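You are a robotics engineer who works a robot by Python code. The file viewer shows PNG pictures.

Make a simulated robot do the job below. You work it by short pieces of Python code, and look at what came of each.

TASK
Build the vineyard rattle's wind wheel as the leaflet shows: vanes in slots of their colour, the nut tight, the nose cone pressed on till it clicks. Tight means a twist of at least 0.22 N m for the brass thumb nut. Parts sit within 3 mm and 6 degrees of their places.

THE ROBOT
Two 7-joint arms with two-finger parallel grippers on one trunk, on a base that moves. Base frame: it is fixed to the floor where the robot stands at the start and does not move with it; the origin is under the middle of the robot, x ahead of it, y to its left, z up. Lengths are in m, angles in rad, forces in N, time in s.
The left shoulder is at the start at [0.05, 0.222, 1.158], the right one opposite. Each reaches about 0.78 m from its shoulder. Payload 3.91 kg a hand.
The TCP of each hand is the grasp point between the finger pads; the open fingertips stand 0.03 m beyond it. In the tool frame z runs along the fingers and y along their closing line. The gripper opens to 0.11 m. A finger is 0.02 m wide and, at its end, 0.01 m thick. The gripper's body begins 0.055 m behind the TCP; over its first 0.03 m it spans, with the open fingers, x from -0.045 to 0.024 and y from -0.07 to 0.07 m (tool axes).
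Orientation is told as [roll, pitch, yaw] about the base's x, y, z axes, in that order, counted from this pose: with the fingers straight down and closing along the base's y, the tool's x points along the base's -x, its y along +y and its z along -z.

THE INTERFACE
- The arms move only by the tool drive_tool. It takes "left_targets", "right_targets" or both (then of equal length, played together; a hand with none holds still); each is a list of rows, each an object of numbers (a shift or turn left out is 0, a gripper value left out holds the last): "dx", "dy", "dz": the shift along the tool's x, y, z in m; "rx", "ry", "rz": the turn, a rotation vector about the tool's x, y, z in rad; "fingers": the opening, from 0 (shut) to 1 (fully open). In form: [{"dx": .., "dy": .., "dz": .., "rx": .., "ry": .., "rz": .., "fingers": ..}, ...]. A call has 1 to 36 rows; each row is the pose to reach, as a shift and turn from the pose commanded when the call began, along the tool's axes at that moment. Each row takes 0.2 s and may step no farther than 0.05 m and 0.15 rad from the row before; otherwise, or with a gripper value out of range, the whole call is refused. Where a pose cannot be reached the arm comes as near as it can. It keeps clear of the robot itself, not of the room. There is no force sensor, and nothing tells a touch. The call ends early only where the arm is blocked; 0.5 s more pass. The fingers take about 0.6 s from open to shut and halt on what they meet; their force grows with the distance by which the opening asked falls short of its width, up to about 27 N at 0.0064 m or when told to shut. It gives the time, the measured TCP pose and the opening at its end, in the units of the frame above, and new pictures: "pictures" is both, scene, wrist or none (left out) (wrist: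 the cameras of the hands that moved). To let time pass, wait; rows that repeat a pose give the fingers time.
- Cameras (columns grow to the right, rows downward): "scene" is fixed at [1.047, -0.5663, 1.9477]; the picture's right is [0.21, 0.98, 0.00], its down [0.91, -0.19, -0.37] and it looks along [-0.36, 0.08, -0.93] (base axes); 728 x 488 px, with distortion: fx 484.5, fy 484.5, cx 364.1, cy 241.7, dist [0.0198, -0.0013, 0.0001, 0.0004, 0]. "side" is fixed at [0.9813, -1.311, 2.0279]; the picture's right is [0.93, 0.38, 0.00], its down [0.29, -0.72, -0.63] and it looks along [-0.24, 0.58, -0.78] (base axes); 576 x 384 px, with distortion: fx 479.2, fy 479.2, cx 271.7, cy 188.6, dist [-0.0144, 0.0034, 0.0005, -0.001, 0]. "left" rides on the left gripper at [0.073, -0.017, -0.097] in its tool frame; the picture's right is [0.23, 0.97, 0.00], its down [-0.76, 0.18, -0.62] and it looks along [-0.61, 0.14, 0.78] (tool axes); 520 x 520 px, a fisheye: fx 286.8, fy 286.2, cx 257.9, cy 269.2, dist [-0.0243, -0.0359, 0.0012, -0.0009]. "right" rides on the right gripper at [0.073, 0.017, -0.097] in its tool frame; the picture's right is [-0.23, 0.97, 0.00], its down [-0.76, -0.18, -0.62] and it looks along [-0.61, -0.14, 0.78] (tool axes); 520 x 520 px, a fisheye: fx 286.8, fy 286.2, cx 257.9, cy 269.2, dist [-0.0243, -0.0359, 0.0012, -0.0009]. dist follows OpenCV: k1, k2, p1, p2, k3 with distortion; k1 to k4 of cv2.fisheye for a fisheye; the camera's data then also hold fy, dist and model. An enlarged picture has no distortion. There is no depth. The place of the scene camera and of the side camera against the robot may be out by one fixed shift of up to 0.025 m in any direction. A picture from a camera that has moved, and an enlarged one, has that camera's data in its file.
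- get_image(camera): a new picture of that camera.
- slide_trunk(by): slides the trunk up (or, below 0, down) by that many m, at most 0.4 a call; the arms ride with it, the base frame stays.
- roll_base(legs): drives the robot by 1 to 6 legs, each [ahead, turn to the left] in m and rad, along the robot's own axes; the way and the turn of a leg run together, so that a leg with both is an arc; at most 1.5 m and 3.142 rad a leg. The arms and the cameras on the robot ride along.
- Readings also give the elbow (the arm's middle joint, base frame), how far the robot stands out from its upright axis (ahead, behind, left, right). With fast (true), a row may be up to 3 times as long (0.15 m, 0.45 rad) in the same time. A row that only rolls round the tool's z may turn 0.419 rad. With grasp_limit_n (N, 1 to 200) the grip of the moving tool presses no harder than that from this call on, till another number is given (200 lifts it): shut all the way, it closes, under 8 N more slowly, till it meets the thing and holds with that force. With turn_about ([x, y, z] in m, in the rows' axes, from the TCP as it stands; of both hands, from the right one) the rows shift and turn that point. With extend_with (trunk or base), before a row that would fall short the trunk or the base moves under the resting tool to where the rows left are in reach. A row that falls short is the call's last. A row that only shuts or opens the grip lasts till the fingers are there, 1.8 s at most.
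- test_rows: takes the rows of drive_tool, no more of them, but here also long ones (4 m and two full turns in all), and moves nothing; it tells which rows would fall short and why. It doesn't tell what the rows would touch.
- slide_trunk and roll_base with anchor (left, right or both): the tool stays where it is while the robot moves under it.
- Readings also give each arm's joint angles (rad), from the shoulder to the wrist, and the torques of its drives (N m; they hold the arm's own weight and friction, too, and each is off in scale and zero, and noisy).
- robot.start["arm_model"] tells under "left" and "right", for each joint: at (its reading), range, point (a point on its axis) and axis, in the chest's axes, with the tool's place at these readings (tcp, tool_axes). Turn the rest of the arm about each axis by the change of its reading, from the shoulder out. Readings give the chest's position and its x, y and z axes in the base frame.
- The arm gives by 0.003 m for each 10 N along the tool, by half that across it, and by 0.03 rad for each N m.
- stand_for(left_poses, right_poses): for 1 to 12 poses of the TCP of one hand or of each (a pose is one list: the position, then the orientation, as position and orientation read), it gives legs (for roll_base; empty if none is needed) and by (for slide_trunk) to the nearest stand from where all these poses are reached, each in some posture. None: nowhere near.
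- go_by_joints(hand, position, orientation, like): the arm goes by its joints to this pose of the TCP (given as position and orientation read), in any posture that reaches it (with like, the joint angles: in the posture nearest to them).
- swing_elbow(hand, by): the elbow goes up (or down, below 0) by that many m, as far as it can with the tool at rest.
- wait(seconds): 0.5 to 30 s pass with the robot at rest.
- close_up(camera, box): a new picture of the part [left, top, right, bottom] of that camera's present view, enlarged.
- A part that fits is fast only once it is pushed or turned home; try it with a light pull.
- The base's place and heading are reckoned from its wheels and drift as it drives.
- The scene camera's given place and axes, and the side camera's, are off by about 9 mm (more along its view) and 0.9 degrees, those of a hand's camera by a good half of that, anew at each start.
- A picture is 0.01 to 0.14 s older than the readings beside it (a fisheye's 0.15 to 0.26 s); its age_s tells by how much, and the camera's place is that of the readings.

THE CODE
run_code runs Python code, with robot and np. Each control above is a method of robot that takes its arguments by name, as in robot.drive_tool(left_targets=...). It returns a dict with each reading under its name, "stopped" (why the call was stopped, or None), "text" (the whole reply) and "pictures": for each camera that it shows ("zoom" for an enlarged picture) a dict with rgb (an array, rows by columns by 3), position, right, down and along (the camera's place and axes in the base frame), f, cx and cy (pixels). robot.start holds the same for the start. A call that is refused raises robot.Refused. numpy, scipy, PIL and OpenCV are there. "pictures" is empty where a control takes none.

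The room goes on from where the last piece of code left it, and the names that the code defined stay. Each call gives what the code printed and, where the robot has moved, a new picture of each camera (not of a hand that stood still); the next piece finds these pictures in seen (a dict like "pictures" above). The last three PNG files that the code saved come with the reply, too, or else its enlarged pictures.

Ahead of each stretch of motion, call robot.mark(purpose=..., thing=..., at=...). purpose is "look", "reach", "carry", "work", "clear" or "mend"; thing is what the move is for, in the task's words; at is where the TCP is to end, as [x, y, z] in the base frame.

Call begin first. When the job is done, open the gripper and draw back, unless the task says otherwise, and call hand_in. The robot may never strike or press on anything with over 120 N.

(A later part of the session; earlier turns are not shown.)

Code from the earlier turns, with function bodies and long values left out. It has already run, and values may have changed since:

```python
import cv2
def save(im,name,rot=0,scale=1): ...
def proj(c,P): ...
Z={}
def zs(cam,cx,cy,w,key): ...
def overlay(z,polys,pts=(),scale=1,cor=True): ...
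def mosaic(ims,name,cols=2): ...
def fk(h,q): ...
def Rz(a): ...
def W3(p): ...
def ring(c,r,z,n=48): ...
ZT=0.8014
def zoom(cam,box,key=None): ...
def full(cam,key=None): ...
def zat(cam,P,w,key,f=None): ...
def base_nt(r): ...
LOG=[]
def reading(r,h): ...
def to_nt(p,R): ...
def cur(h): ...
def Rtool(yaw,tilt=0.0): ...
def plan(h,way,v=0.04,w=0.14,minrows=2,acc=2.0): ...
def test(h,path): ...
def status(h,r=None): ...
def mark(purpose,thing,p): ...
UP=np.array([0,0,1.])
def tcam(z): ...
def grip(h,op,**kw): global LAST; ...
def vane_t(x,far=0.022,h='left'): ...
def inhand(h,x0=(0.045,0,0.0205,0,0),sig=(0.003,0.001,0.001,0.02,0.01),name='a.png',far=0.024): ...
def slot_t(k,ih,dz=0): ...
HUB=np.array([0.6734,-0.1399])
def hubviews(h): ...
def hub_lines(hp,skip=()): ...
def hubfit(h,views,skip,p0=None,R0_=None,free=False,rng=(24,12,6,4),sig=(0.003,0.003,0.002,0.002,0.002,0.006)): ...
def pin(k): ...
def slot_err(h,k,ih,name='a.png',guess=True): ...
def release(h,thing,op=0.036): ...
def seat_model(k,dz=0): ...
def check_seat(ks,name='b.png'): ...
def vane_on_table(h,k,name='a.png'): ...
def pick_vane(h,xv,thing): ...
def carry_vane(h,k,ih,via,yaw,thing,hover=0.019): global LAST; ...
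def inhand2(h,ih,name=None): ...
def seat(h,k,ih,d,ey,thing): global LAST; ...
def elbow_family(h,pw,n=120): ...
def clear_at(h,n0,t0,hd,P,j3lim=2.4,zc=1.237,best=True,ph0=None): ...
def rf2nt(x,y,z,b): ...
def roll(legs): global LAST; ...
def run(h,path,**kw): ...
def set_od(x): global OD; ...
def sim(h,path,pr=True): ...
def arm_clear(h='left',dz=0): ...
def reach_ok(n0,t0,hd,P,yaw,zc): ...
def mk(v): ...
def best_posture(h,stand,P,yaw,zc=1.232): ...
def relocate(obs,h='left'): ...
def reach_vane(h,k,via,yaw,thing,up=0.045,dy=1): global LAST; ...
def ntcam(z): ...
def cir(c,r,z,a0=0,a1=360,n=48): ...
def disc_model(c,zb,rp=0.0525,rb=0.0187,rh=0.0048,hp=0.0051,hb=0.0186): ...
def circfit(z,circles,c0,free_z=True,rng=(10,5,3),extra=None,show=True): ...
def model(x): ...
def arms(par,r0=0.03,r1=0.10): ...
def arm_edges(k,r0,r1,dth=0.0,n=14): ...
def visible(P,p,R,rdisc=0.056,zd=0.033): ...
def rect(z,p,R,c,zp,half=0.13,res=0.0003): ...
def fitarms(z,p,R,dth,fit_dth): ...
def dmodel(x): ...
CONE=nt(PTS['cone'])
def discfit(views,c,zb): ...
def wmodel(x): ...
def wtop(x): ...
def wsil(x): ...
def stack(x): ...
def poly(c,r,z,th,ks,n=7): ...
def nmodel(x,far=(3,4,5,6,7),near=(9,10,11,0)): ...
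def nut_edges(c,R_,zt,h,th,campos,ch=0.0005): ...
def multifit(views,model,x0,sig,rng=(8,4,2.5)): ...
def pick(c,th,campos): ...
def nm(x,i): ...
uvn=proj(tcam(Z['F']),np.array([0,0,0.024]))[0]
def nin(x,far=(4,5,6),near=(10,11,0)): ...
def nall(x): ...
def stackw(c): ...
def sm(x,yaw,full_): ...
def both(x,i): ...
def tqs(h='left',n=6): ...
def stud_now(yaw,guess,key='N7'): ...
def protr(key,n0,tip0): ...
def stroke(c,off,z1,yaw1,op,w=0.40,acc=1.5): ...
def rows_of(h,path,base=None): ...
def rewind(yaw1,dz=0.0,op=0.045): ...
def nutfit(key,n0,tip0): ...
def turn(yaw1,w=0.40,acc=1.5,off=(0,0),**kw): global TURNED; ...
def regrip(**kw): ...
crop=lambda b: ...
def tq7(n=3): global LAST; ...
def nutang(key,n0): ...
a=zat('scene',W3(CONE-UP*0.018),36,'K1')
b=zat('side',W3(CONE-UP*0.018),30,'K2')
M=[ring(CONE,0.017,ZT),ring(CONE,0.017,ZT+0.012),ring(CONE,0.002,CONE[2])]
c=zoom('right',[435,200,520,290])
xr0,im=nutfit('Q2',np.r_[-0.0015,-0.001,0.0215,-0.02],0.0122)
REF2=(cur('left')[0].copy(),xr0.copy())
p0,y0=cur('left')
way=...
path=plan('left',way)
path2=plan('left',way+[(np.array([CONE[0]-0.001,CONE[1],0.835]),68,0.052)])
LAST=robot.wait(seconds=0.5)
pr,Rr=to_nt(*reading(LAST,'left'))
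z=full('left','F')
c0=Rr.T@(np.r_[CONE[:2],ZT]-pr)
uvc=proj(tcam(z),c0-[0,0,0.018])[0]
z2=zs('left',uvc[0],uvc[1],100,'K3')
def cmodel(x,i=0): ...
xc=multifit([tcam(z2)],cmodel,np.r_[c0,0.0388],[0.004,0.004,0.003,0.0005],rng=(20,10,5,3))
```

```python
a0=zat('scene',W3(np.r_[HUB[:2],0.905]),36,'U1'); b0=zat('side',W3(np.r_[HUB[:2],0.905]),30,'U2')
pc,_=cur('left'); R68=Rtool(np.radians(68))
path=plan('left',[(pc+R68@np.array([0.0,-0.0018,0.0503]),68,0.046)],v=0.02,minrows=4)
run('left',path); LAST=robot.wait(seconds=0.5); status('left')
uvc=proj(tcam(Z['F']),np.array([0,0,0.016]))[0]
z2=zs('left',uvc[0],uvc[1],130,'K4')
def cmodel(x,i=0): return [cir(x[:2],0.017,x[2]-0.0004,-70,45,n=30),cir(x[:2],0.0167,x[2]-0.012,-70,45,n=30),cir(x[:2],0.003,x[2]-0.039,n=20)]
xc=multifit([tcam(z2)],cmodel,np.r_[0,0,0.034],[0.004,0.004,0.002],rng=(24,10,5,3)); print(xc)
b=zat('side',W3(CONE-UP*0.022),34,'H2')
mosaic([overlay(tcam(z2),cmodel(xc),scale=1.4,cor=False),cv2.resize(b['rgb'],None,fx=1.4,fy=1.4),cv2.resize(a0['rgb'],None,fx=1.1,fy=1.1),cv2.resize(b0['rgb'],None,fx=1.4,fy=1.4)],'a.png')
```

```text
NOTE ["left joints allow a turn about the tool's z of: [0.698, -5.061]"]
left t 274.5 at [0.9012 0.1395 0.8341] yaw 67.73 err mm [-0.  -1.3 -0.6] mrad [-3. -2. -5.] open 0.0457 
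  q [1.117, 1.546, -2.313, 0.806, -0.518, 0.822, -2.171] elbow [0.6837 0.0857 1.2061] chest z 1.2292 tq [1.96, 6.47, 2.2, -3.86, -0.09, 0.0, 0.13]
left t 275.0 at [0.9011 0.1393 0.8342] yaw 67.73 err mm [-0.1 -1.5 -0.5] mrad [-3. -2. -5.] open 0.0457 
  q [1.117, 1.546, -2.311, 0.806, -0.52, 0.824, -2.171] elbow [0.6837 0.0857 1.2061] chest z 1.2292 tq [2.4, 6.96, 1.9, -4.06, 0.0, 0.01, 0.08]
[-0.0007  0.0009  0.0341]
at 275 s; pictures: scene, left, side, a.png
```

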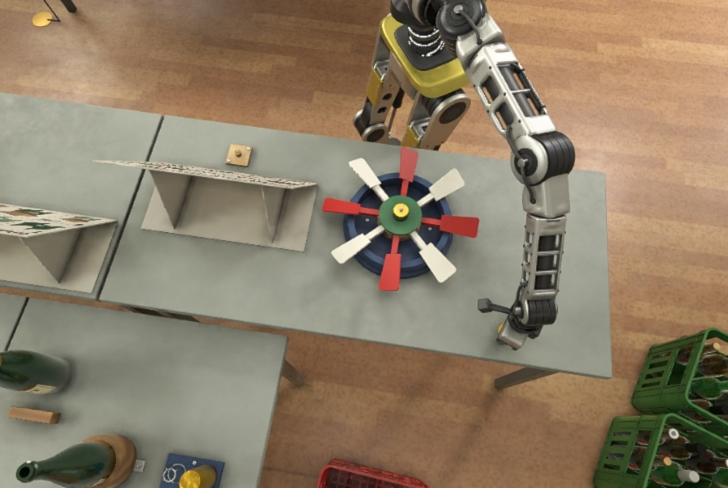

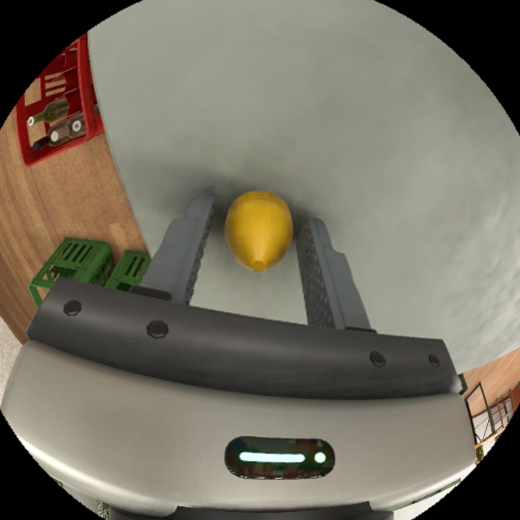

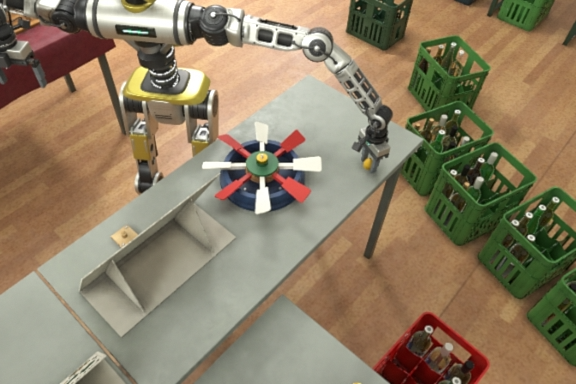

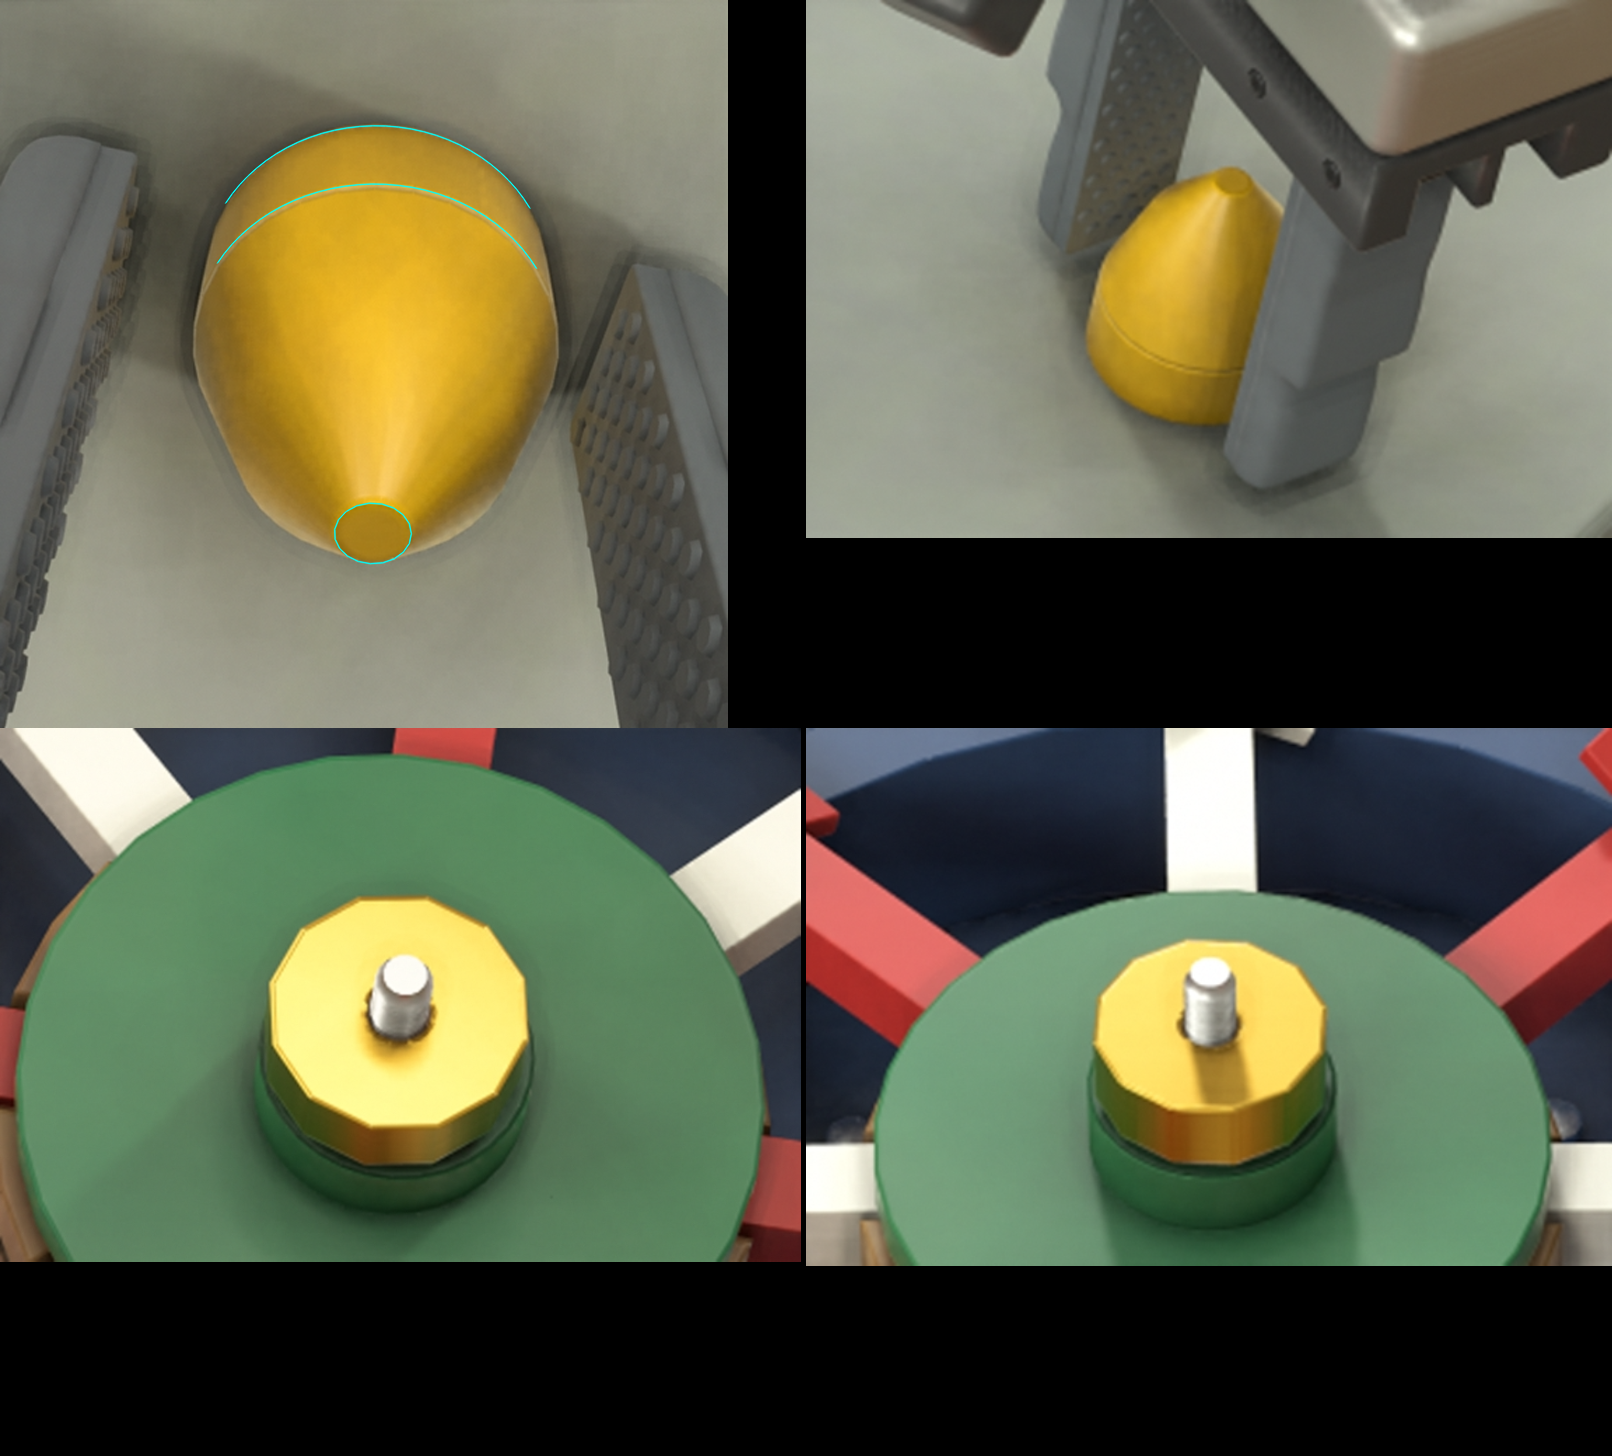

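```python
grip('left',0.0); LAST=robot.wait(seconds=0.5)
z2=zs('left',uvc[0],uvc[1],130,'K5')
xc=multifit([tcam(z2)],cmodel,np.r_[xc[0],0,xc[2]],[0.004,0.004,0.002],rng=(10,5,3)); print(xc)
i1=overlay(tcam(z2),cmodel(xc),scale=1.4,cor=False)
assert 0.031<LAST['left_opening']<0.036 and abs(xc[0])<0.003 and abs(xc[2]-0.034)<0.002
CH=xc.copy(); SC2=np.array([0.6720,-0.1388,0.9098]); g=SC2-R68@np.array([CH[0],CH[1],0]); p0,_=cur('left')
way=[(p0+UP*0.045,68,None),(np.array([0.865,0.10,0.935]),None,None),(np.array([0.76,-0.03,0.96]),None,None),(np.array([g[0],g[1],0.9505]),68,None)]
path=plan('left',way); test('left',path)
mark('carry','nose cone',[g[0],g[1],0.933])
run('left',path); LAST=robot.wait(seconds=0.5); status('left')
z2=zs('left',uvc[0],uvc[1]-20,140,'K6')
xc2=multifit([tcam(z2)],cmodel,CH,[0.004,0.004,0.002],rng=(6,4,3)); print(xc2)
def nutbelow(x,i=0): return poly(x[:2],0.0181,x[2]+0.0118,x[3],[10,11,0,9])+poly(x[:2],0.0181,x[2]+0.0005,x[3],[10,11,0,9])
xnb=multifit([tcam(z2)],nutbelow,[CH[0],0,0.052,-0.03],[0.003,0.003,0.002,0.01],rng=(12,6,3)); print(xnb)
b=zat('side',W3(np.r_[HUB[:2],0.912]),24,'C4')
mosaic([overlay(tcam(z2),cmodel(xc2)+nutbelow(xnb),scale=1.6,cor=False),cv2.resize(b['rgb'],None,fx=1.7,fy=1.7,interpolation=cv2.INTER_CUBIC)],'a.png')
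```

```text
left opening 0.0326 t 275.6 
[-0.0008 -0.0002  0.0335]
13 rows; every row is in reach
NOTE ["left joints allow a turn about the tool's z of: [2.618, -3.316]"]
left t 279.1 at [ 0.6701 -0.1394  0.9491] yaw 67.73 err mm [-1.3  0.1 -1.4] mrad [-3. -2. -5.] open 0.0326 
  q [0.93, 1.789, -1.395, 2.344, -1.805, 1.155, -0.37] elbow [0.6585 0.1227 1.2581] chest z 1.229 tq [2.43, 5.73, 4.35, 0.48, 0.02, -0.07, 0.05]
left t 279.6 at [ 0.6703 -0.139   0.949 ] yaw 67.73 err mm [-1.2  0.5 -1.5] mrad [-2. -0. -5.] open 0.0326 
  q [0.93, 1.791, -1.395, 2.344, -1.805, 1.154, -0.374] elbow [0.6542 0.1209 1.2566] chest z 1.229 tq [3.04, 5.83, 4.64, 0.44, 0.04, 0.0, 0.05]
[-0.0005 -0.0004  0.0334]
[-0.0007 -0.0012  0.0502 -0.03  ]
at 280 s; pictures: scene, left, side, a.png
```

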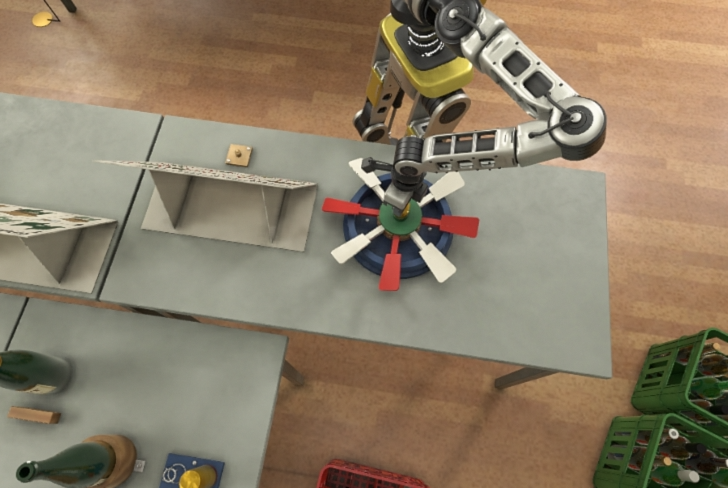

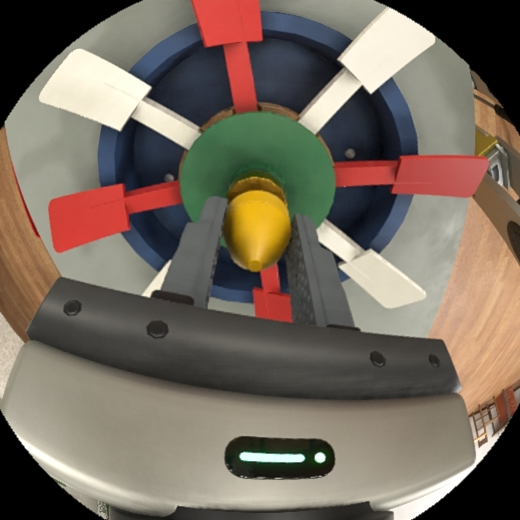

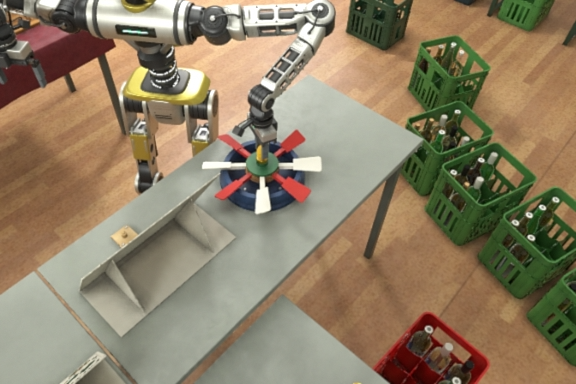

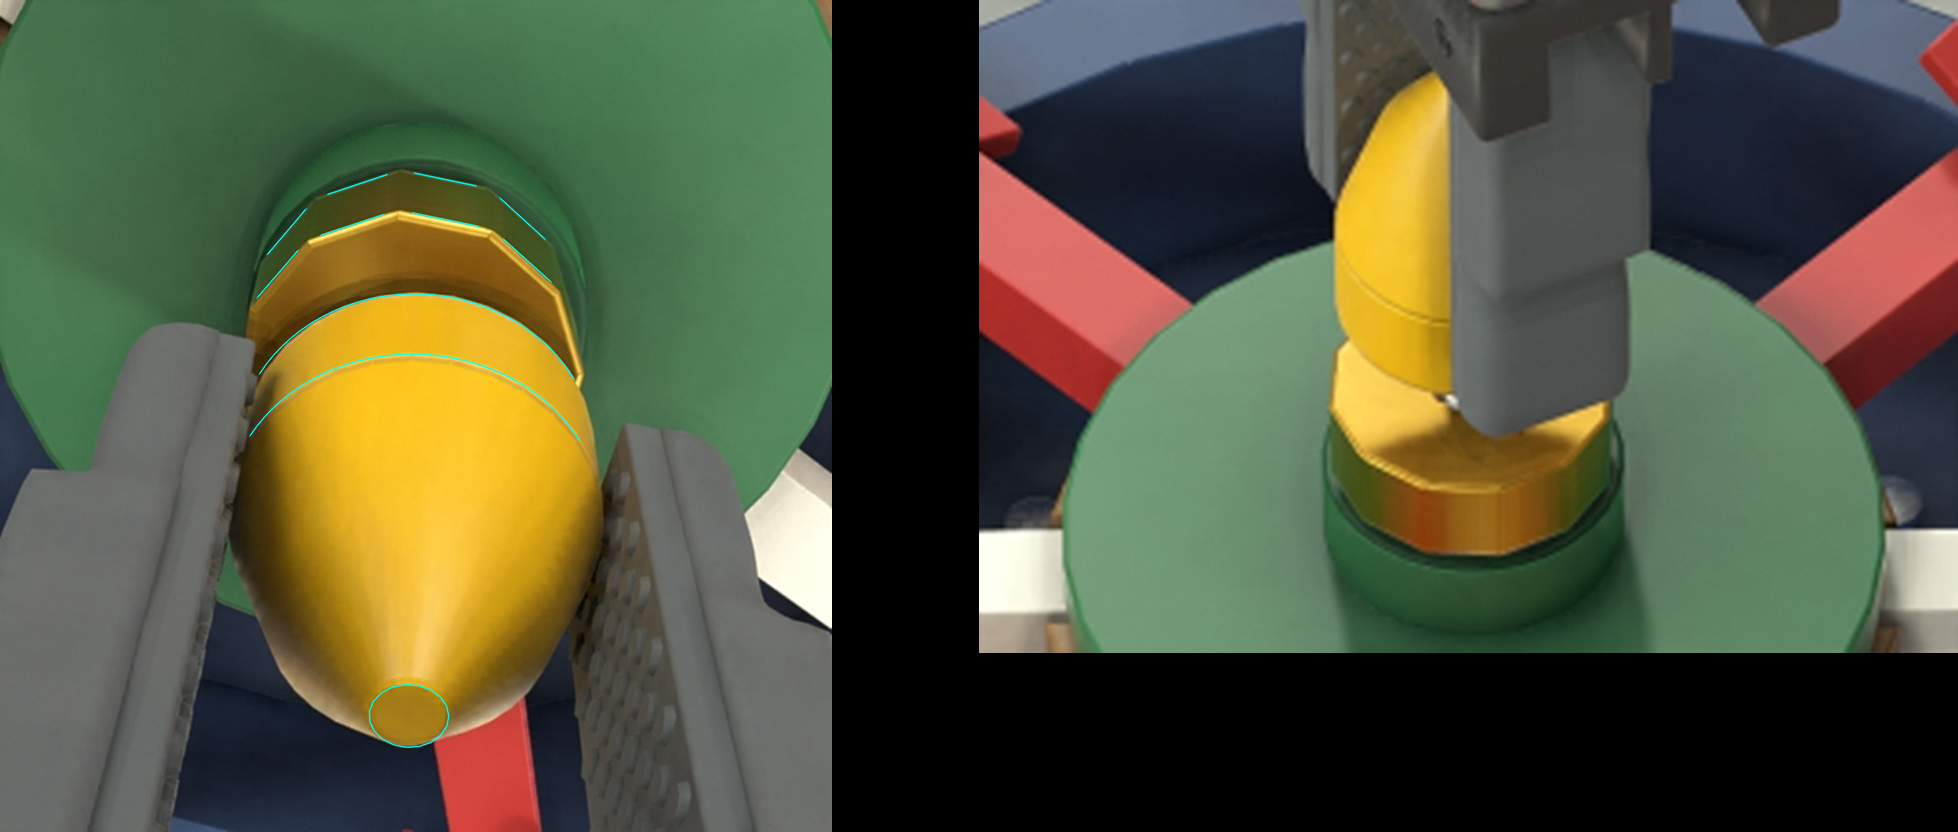

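```python
def look_cone(gz,key='K7'):
    z2=zs('left',uvc[0],uvc[1]-20,140,key); v=tcam(z2)
    xc_=multifit([v],cmodel,CH,[0.004,0.004,0.003],rng=(10,5,3))
    xn_=multifit([v],nutbelow,[CH[0],-0.0003,gz,-0.03],[0.003,0.003,0.003,0.01],rng=(12,6,3))
    print('cone foot',xc_,'nut top',xn_[:3],'gap mm %.1f'%((xn_[2]-xc_[2])*1000))
    b=zat('side',W3(np.r_[HUB[:2],0.912]),24,key+'s')
    mosaic([overlay(v,cmodel(xc_)+nutbelow(xn_),scale=1.6,cor=False),cv2.resize(b['rgb'],None,fx=1.7,fy=1.7,interpolation=cv2.INTER_CUBIC)],'a.png')
    return xc_,xn_
pc,_=cur('left')
path=plan('left',[(pc+R68@np.array([0,-0.0007,0.004]),68,None),(pc+R68@np.array([0,-0.0007,0.0085]),68,None)],v=0.004,minrows=3,acc=1.0)
run('left',path); LAST=robot.wait(seconds=0.5); status('left')
xc_,xn_=look_cone(0.0425)
```

```text
NOTE ["left joints allow a turn about the tool's z of: [2.618, -3.316]"]
left t 280.7 at [ 0.67   -0.1412  0.94  ] yaw 67.73 err mm [-2.2 -1.5 -2. ] mrad [-3. -2. -5.] open 0.0326 
  q [0.916, 1.775, -1.408, 2.332, -1.827, 1.136, -0.361] elbow [0.6566 0.1182 1.2562] chest z 1.229 tq [2.42, 5.25, 4.24, 0.87, -0.02, -0.03, 0.13]
left t 281.2 at [ 0.6699 -0.1412  0.9401] yaw 67.73 err mm [-2.2 -1.5 -1.9] mrad [-3. -2. -5.] open 0.0326 
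  q [0.916, 1.775, -1.408, 2.332, -1.829, 1.136, -0.361] elbow [0.6566 0.1182 1.2562] chest z 1.229 tq [2.74, 5.8, 4.48, 0.78, 0.12, 0.02, 0.08]
cone foot [-0.0005 -0.0004  0.0333] nut top [-0.0014 -0.0007  0.0425] gap mm 9.2
at 281 s; pictures: scene, left, side, a.png
```

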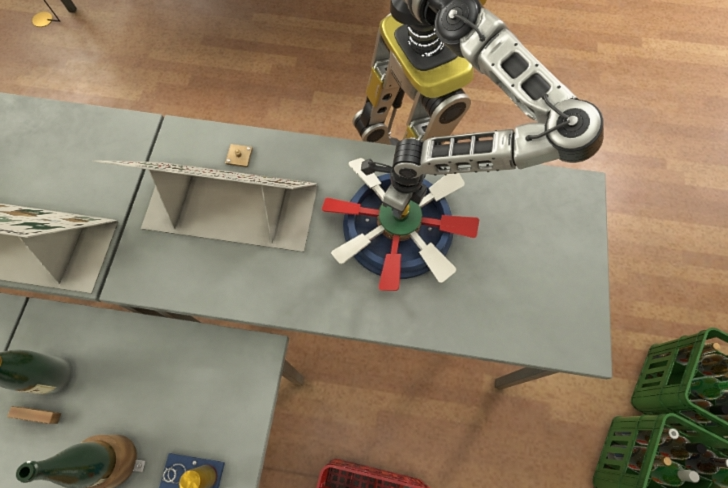

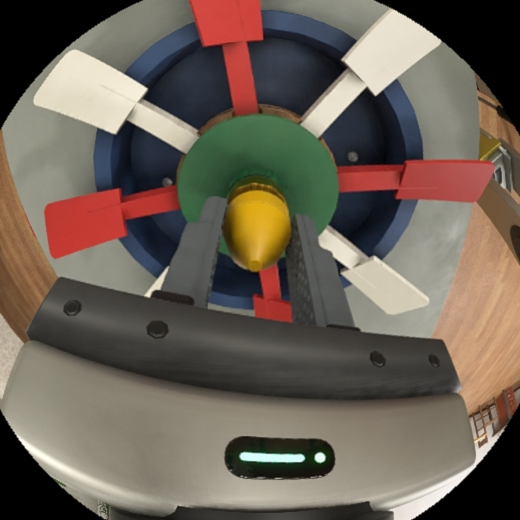

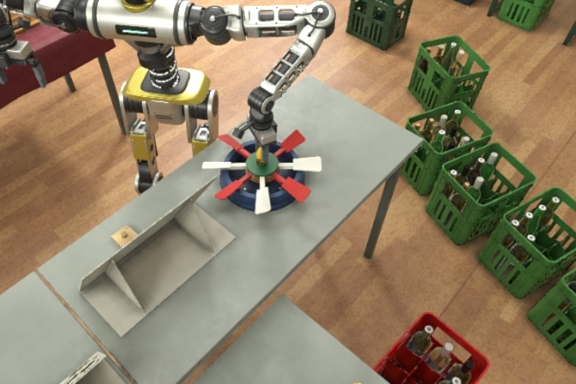

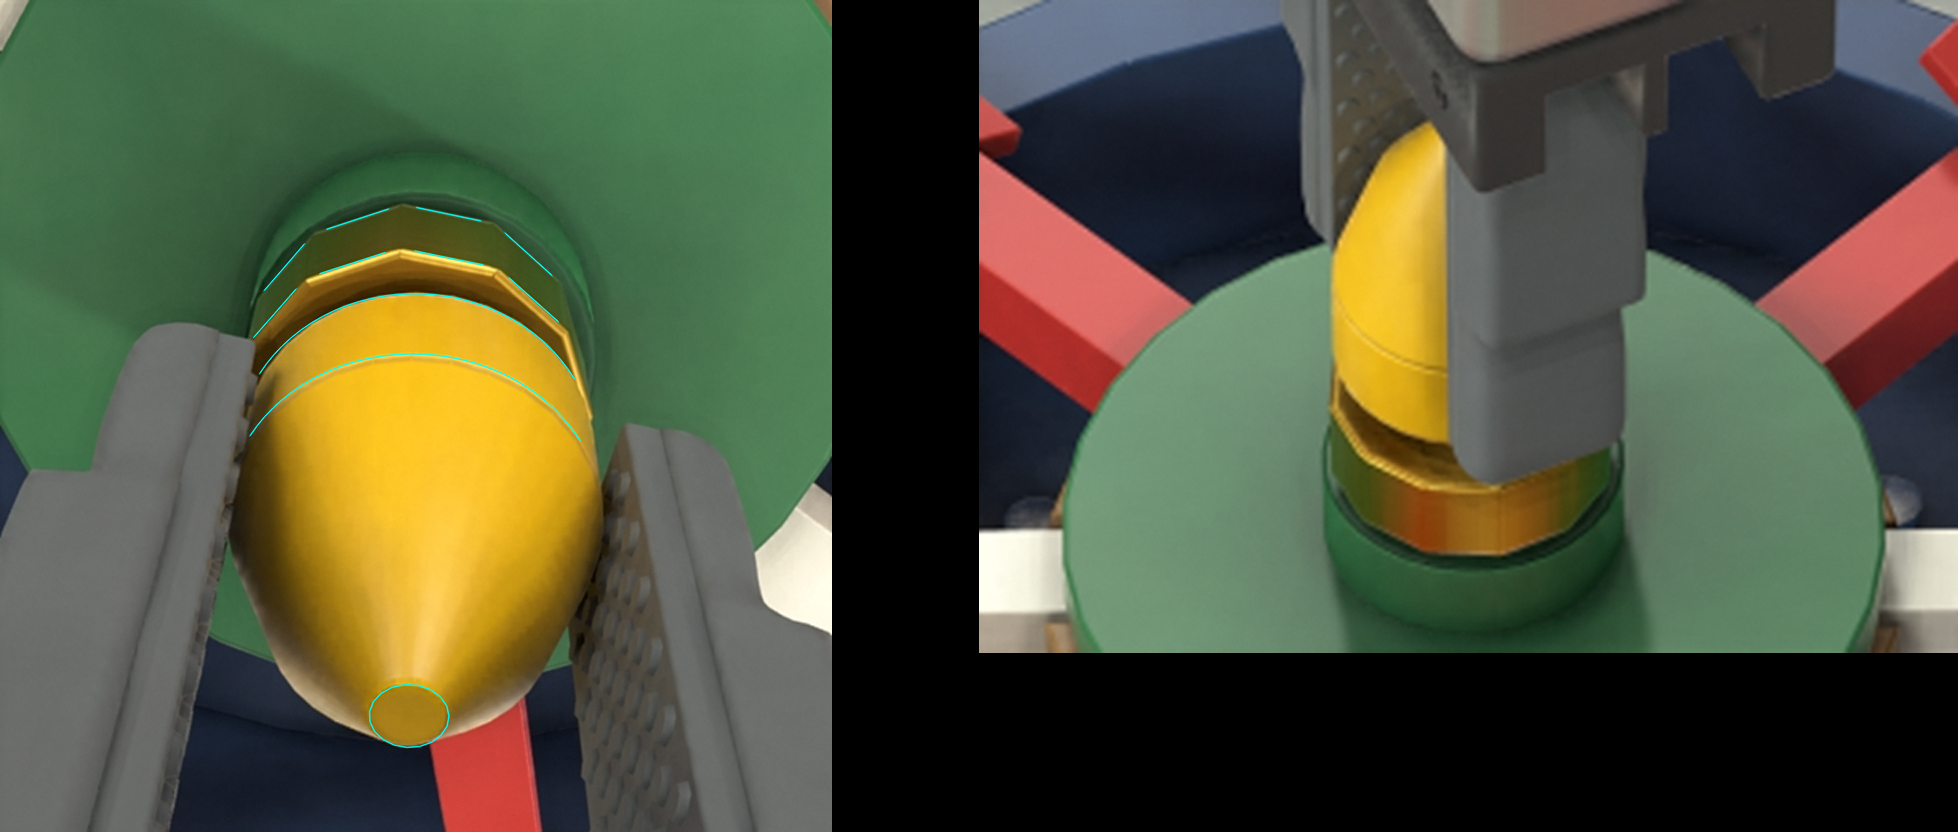

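```python
def wrench(r,ref):
    q=np.array(r['left_joint angles']); p,Rt,Pj,Aj=fk('left',q); J=np.array([np.cross(Aj[i],p+Rt@np.array([0,0,0.03])-Pj[i]) for i in range(7)])
    d=np.array(r['left_joint torques'])-ref; w=1/np.array([0.5,0.6,0.4,0.4,0.1,0.1,1]); F=np.linalg.lstsq(J*w[:,None],d*w,rcond=None)[0]
    return np.round(Rz(base_nt(r)[2])@F,1)
TREF=np.mean([r['left_joint torques'] for r in LOG[-2:]]+[LAST['left_joint torques']],axis=0); print(TREF)
pc,_=cur('left'); PC0=pc.copy()
mark('work','nose cone',pc-UP*0.009)
path=plan('left',[(pc+R68@np.array([-0.0006,-0.0002,0.002]),68,None),(pc+R68@np.array([-0.0006,-0.0002,0.009]),68,None)],v=0.003,minrows=3,acc=1.0)
run('left',path); print('push N',wrench(LAST,TREF)); LAST=robot.wait(seconds=0.5); status('left'); print('push N',wrench(LAST,TREF))
xc_,xn_=look_cone(0.036,'K8')
```

```text
[ 2.53    5.5933  4.3567  0.71    0.04   -0.0267  0.0867]
NOTE ["left joints allow a turn about the tool's z of: [2.618, -3.316]"]
left t 282.5 at [ 0.6708 -0.141   0.9355] yaw 67.67 err mm [-1.8 -1.7  2.5] mrad [-7. -4. -6.] open 0.0328 
  q [0.904, 1.766, -1.421, 2.321, -1.847, 1.114, -0.361] elbow [0.6567 0.1191 1.2544] chest z 1.2298 tq [0.54, 5.81, 2.8, -1.02, -0.24, 0.68, 0.09]
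push N [ 1.7  3.  -6.7]
left t 283.0 at [ 0.6708 -0.1409  0.9355] yaw 67.56 err mm [-1.7 -1.7  2.5] mrad [-7. -4. -8.] open 0.0328 
  q [0.904, 1.766, -1.421, 2.321, -1.847, 1.114, -0.361] elbow [0.6567 0.1191 1.2544] chest z 1.2298 tq [1.05, 6.15, 2.6, -0.66, -0.21, 0.71, 0.06]
push N [ 1.5  3.2 -5.6]
cone foot [-0.0006 -0.0004  0.0336] nut top [-0.0014 -0.      0.036 ] gap mm 2.4
at 283 s; pictures: scene, left, side, a.png
```

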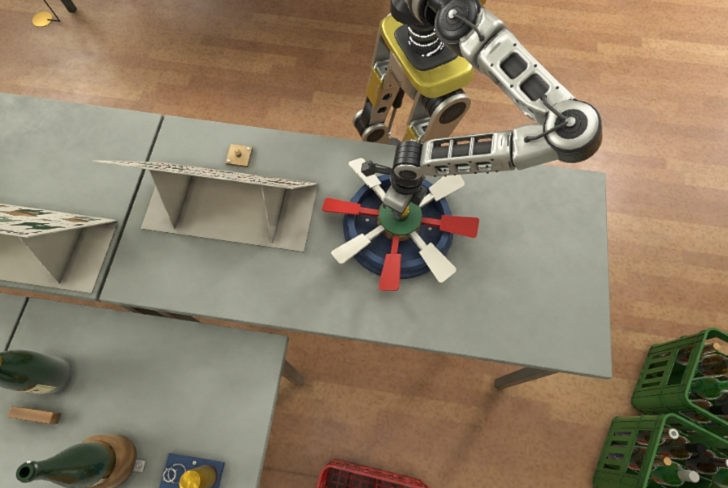

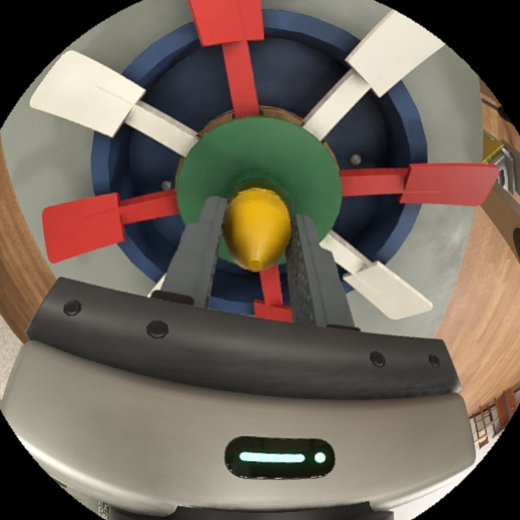

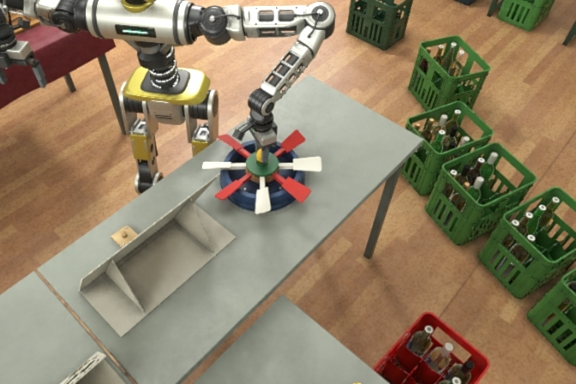

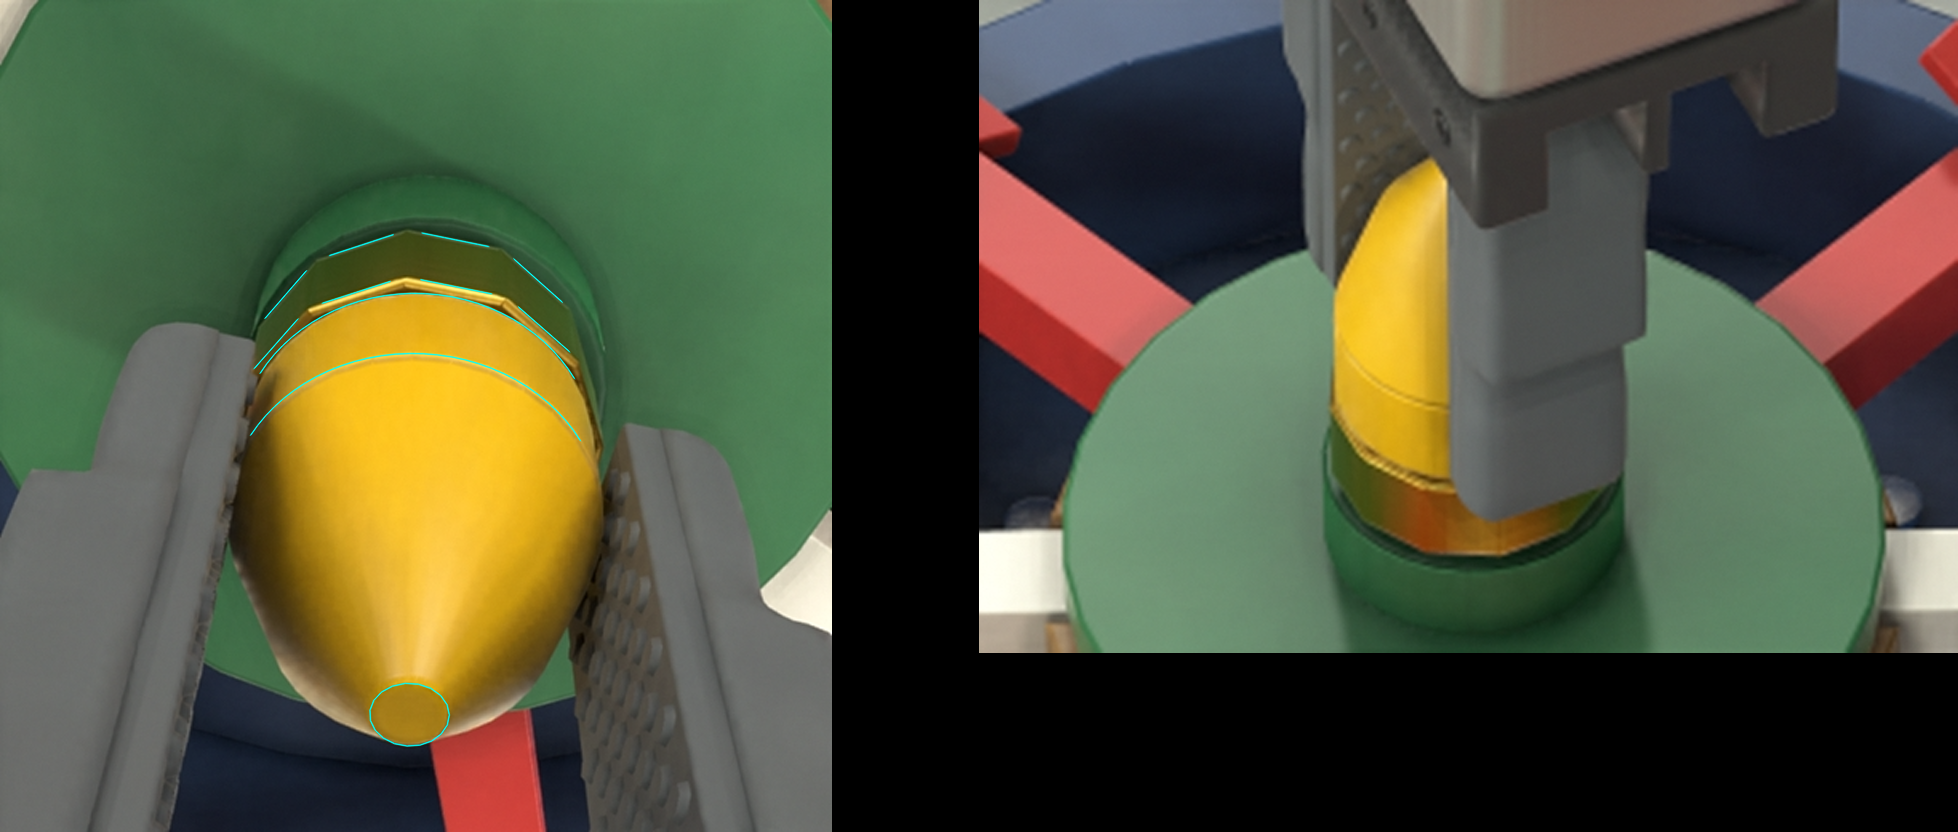

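```python
pc,_=cur('left'); mark('work','nose cone',pc-UP*0.002)
path=plan('left',[(pc+np.array([-0.0002,-0.0004,-0.0055]),68,None)],v=0.002,minrows=3,acc=1.0)
run('left',path); print('push N',wrench(LAST,TREF)); LAST=robot.wait(seconds=0.5); status('left'); print('push N',wrench(LAST,TREF))
xc_,xn_=look_cone(0.034,'K9')
```

```text
NOTE ["left joints allow a turn about the tool's z of: [2.618, -3.316]"]
left t 283.9 at [ 0.6708 -0.14    0.934 ] yaw 67.44 err mm [-1.5 -0.4  6.5] mrad [ -7.  -2. -10.] open 0.0326 
  q [0.899, 1.765, -1.424, 2.318, -1.852, 1.107, -0.363] elbow [0.659  0.1168 1.2569] chest z 1.2298 tq [-0.55, 4.83, 1.18, -1.04, -0.15, 0.51, 0.2]
push N [  1.2   2.2 -14. ]
left t 284.4 at [ 0.6708 -0.1399  0.9338] yaw 67.50 err mm [-1.6 -0.3  6.3] mrad [-6. -5. -9.] open 0.0324 
  q [0.899, 1.765, -1.424, 2.318, -1.852, 1.107, -0.361] elbow [0.659  0.1168 1.2569] chest z 1.2298 tq [-0.32, 5.1, 1.45, -0.57, -0.11, 0.57, 0.12]
push N [  0.8   2.5 -11.7]
cone foot [-0.0003 -0.0004  0.0322] nut top [-0.0011 -0.      0.0346] gap mm 2.5
at 284 s; pictures: scene, side, a.png
```

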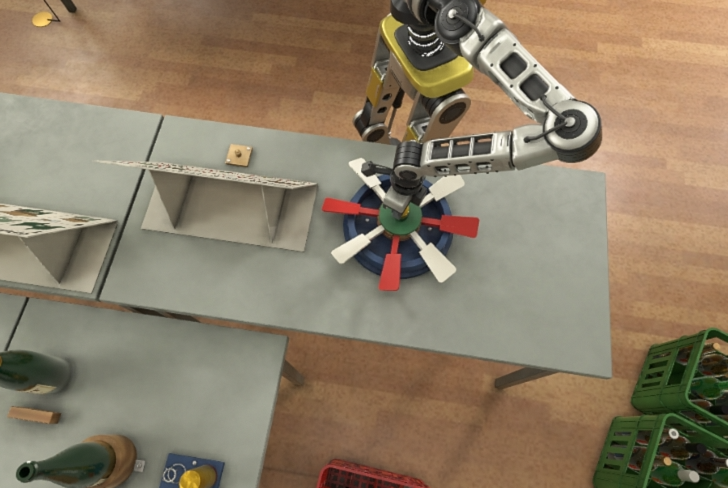

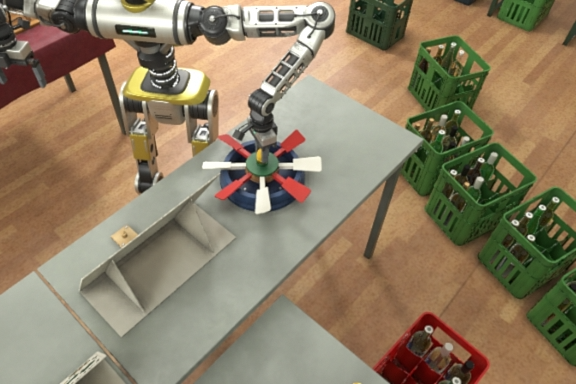

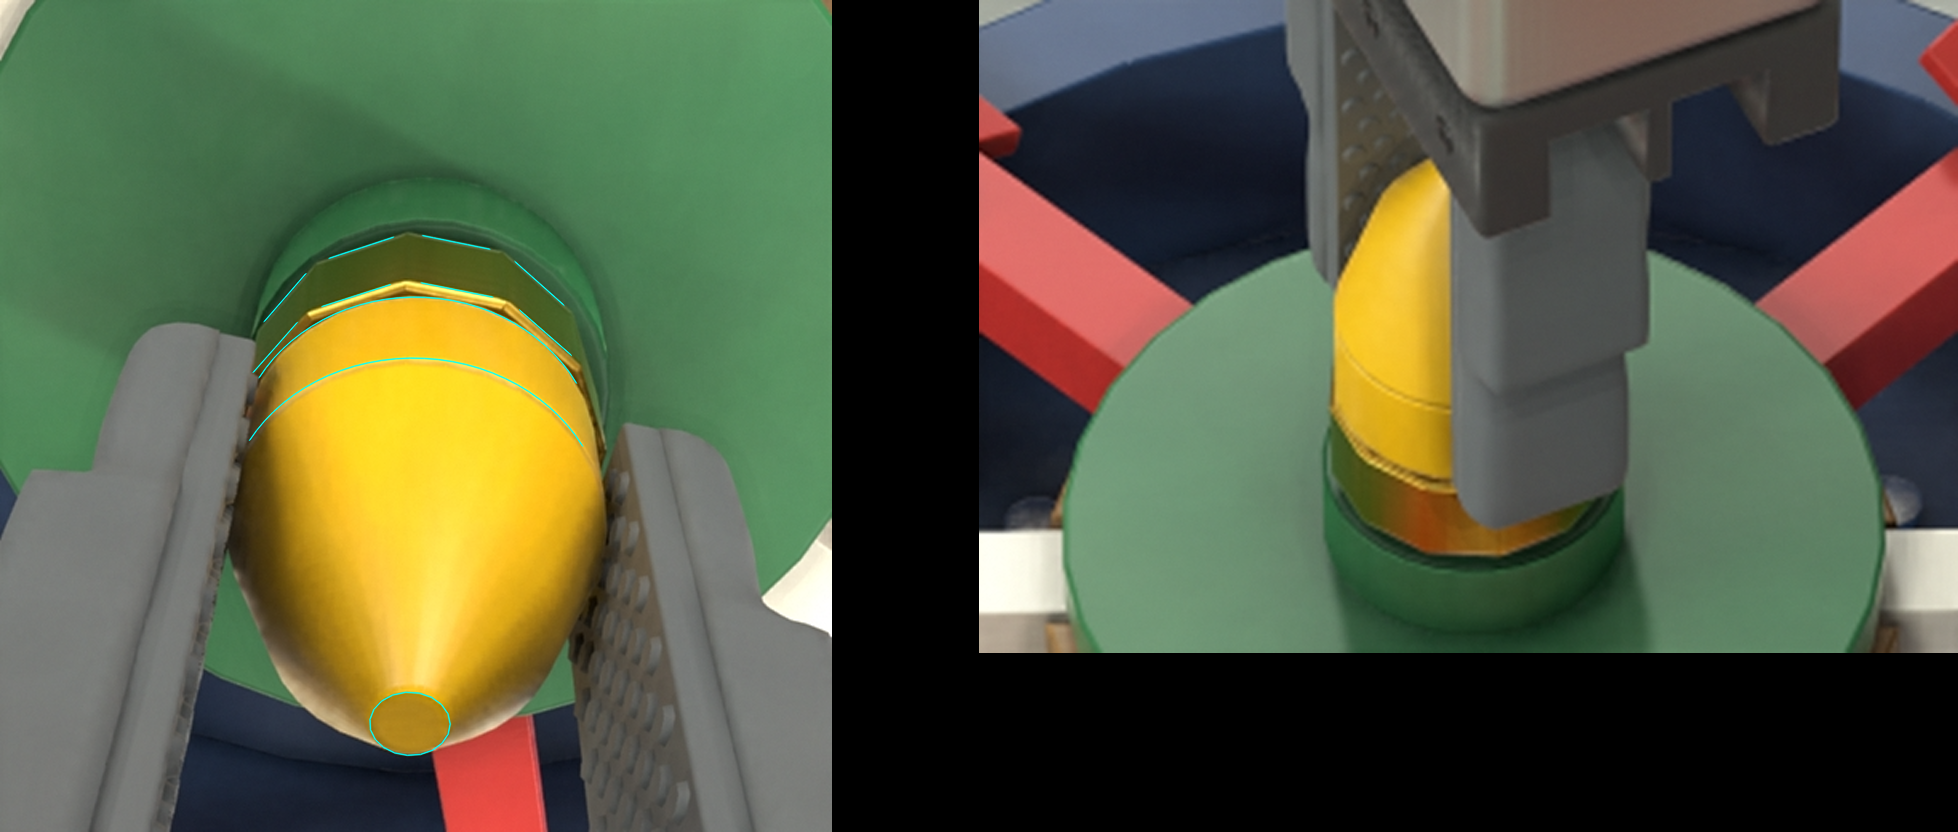

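```python
vs=[ntcam(Z['U1']),ntcam(Z['U2'])]; th0=np.radians(68+1.7)
sel=[pick(HUB,th0,v['position']) for v in vs]
def nm2(x,i):
    near,far=sel[i]; c=x[:2]
    return poly(c,x[4],x[2]-0.0005,x[3],far)+poly(c,x[4],x[2]-0.0115,x[3],near)+poly(c,x[4],x[2]-0.0005,x[3],near)+[cir(c,0.003,x[2]+x[5],n=20)]
xN=multifit(vs,nm2,[0.6725,-0.1396,0.900,th0,0.0181,0.0118],[0.002,0.002,0.002,0.03,0.0002,0.001],rng=(7,4,2)); print(xN)
v=ntcam(Z['K9s']); az=np.degrees(np.arctan2(v['position'][1]-xN[1],v['position'][0]-xN[0]))
def cs(x,i=0): return [cir(xN,0.017,x[0]+0.0004,az-65,az-14,n=20),cir(xN,0.017,x[1],az-65,az-14,n=20)]
xs_=multifit([v],cs,[xN[2]+0.0008,xN[2]+0.0128],[0.003,0.003],rng=(3,2)); print('foot above nut mm',(xs_-xN[2])*1000)
v2=ntcam(Z['K2']); az2=np.degrees(np.arctan2(v2['position'][1]-CONE[1],v2['position'][0]-CONE[0]))
ct=lambda x,i=0:[cir(CONE,0.017,x[0]+0.0004,az2-65,az2+65,n=30),cir(CONE,0.017,x[1],az2-65,az2+65,n=30)]
xt=multifit([v2],ct,[ZT-0.0005,ZT+0.0115],[0.003,0.003],rng=(3,2)); print('on table: groove above foot',(xt[1]-xt[0])*1000)
im=overlay(v,cs(xs_)+nm2(xN,1)[:-1],scale=4,cor=False)[500:1500,650:1650]; raw=cv2.resize(v['rgb'],None,fx=4,fy=4,interpolation=cv2.INTER_CUBIC)[500:1500,650:1650]
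mosaic([im[:,:950],raw[:,:950]],'a.png'); mosaic([overlay(vs[i],nm2(xN,i),scale=1.2,cor=False) for i in (0,1)],'b.png')
```

```text
[ 0.673  -0.1398  0.8996  1.22    0.0181  0.0117]
foot above nut mm [ 0.8938 13.2074]
on table: groove above foot 12.272035330202158
at 284 s; pictures: a.png, b.png
```

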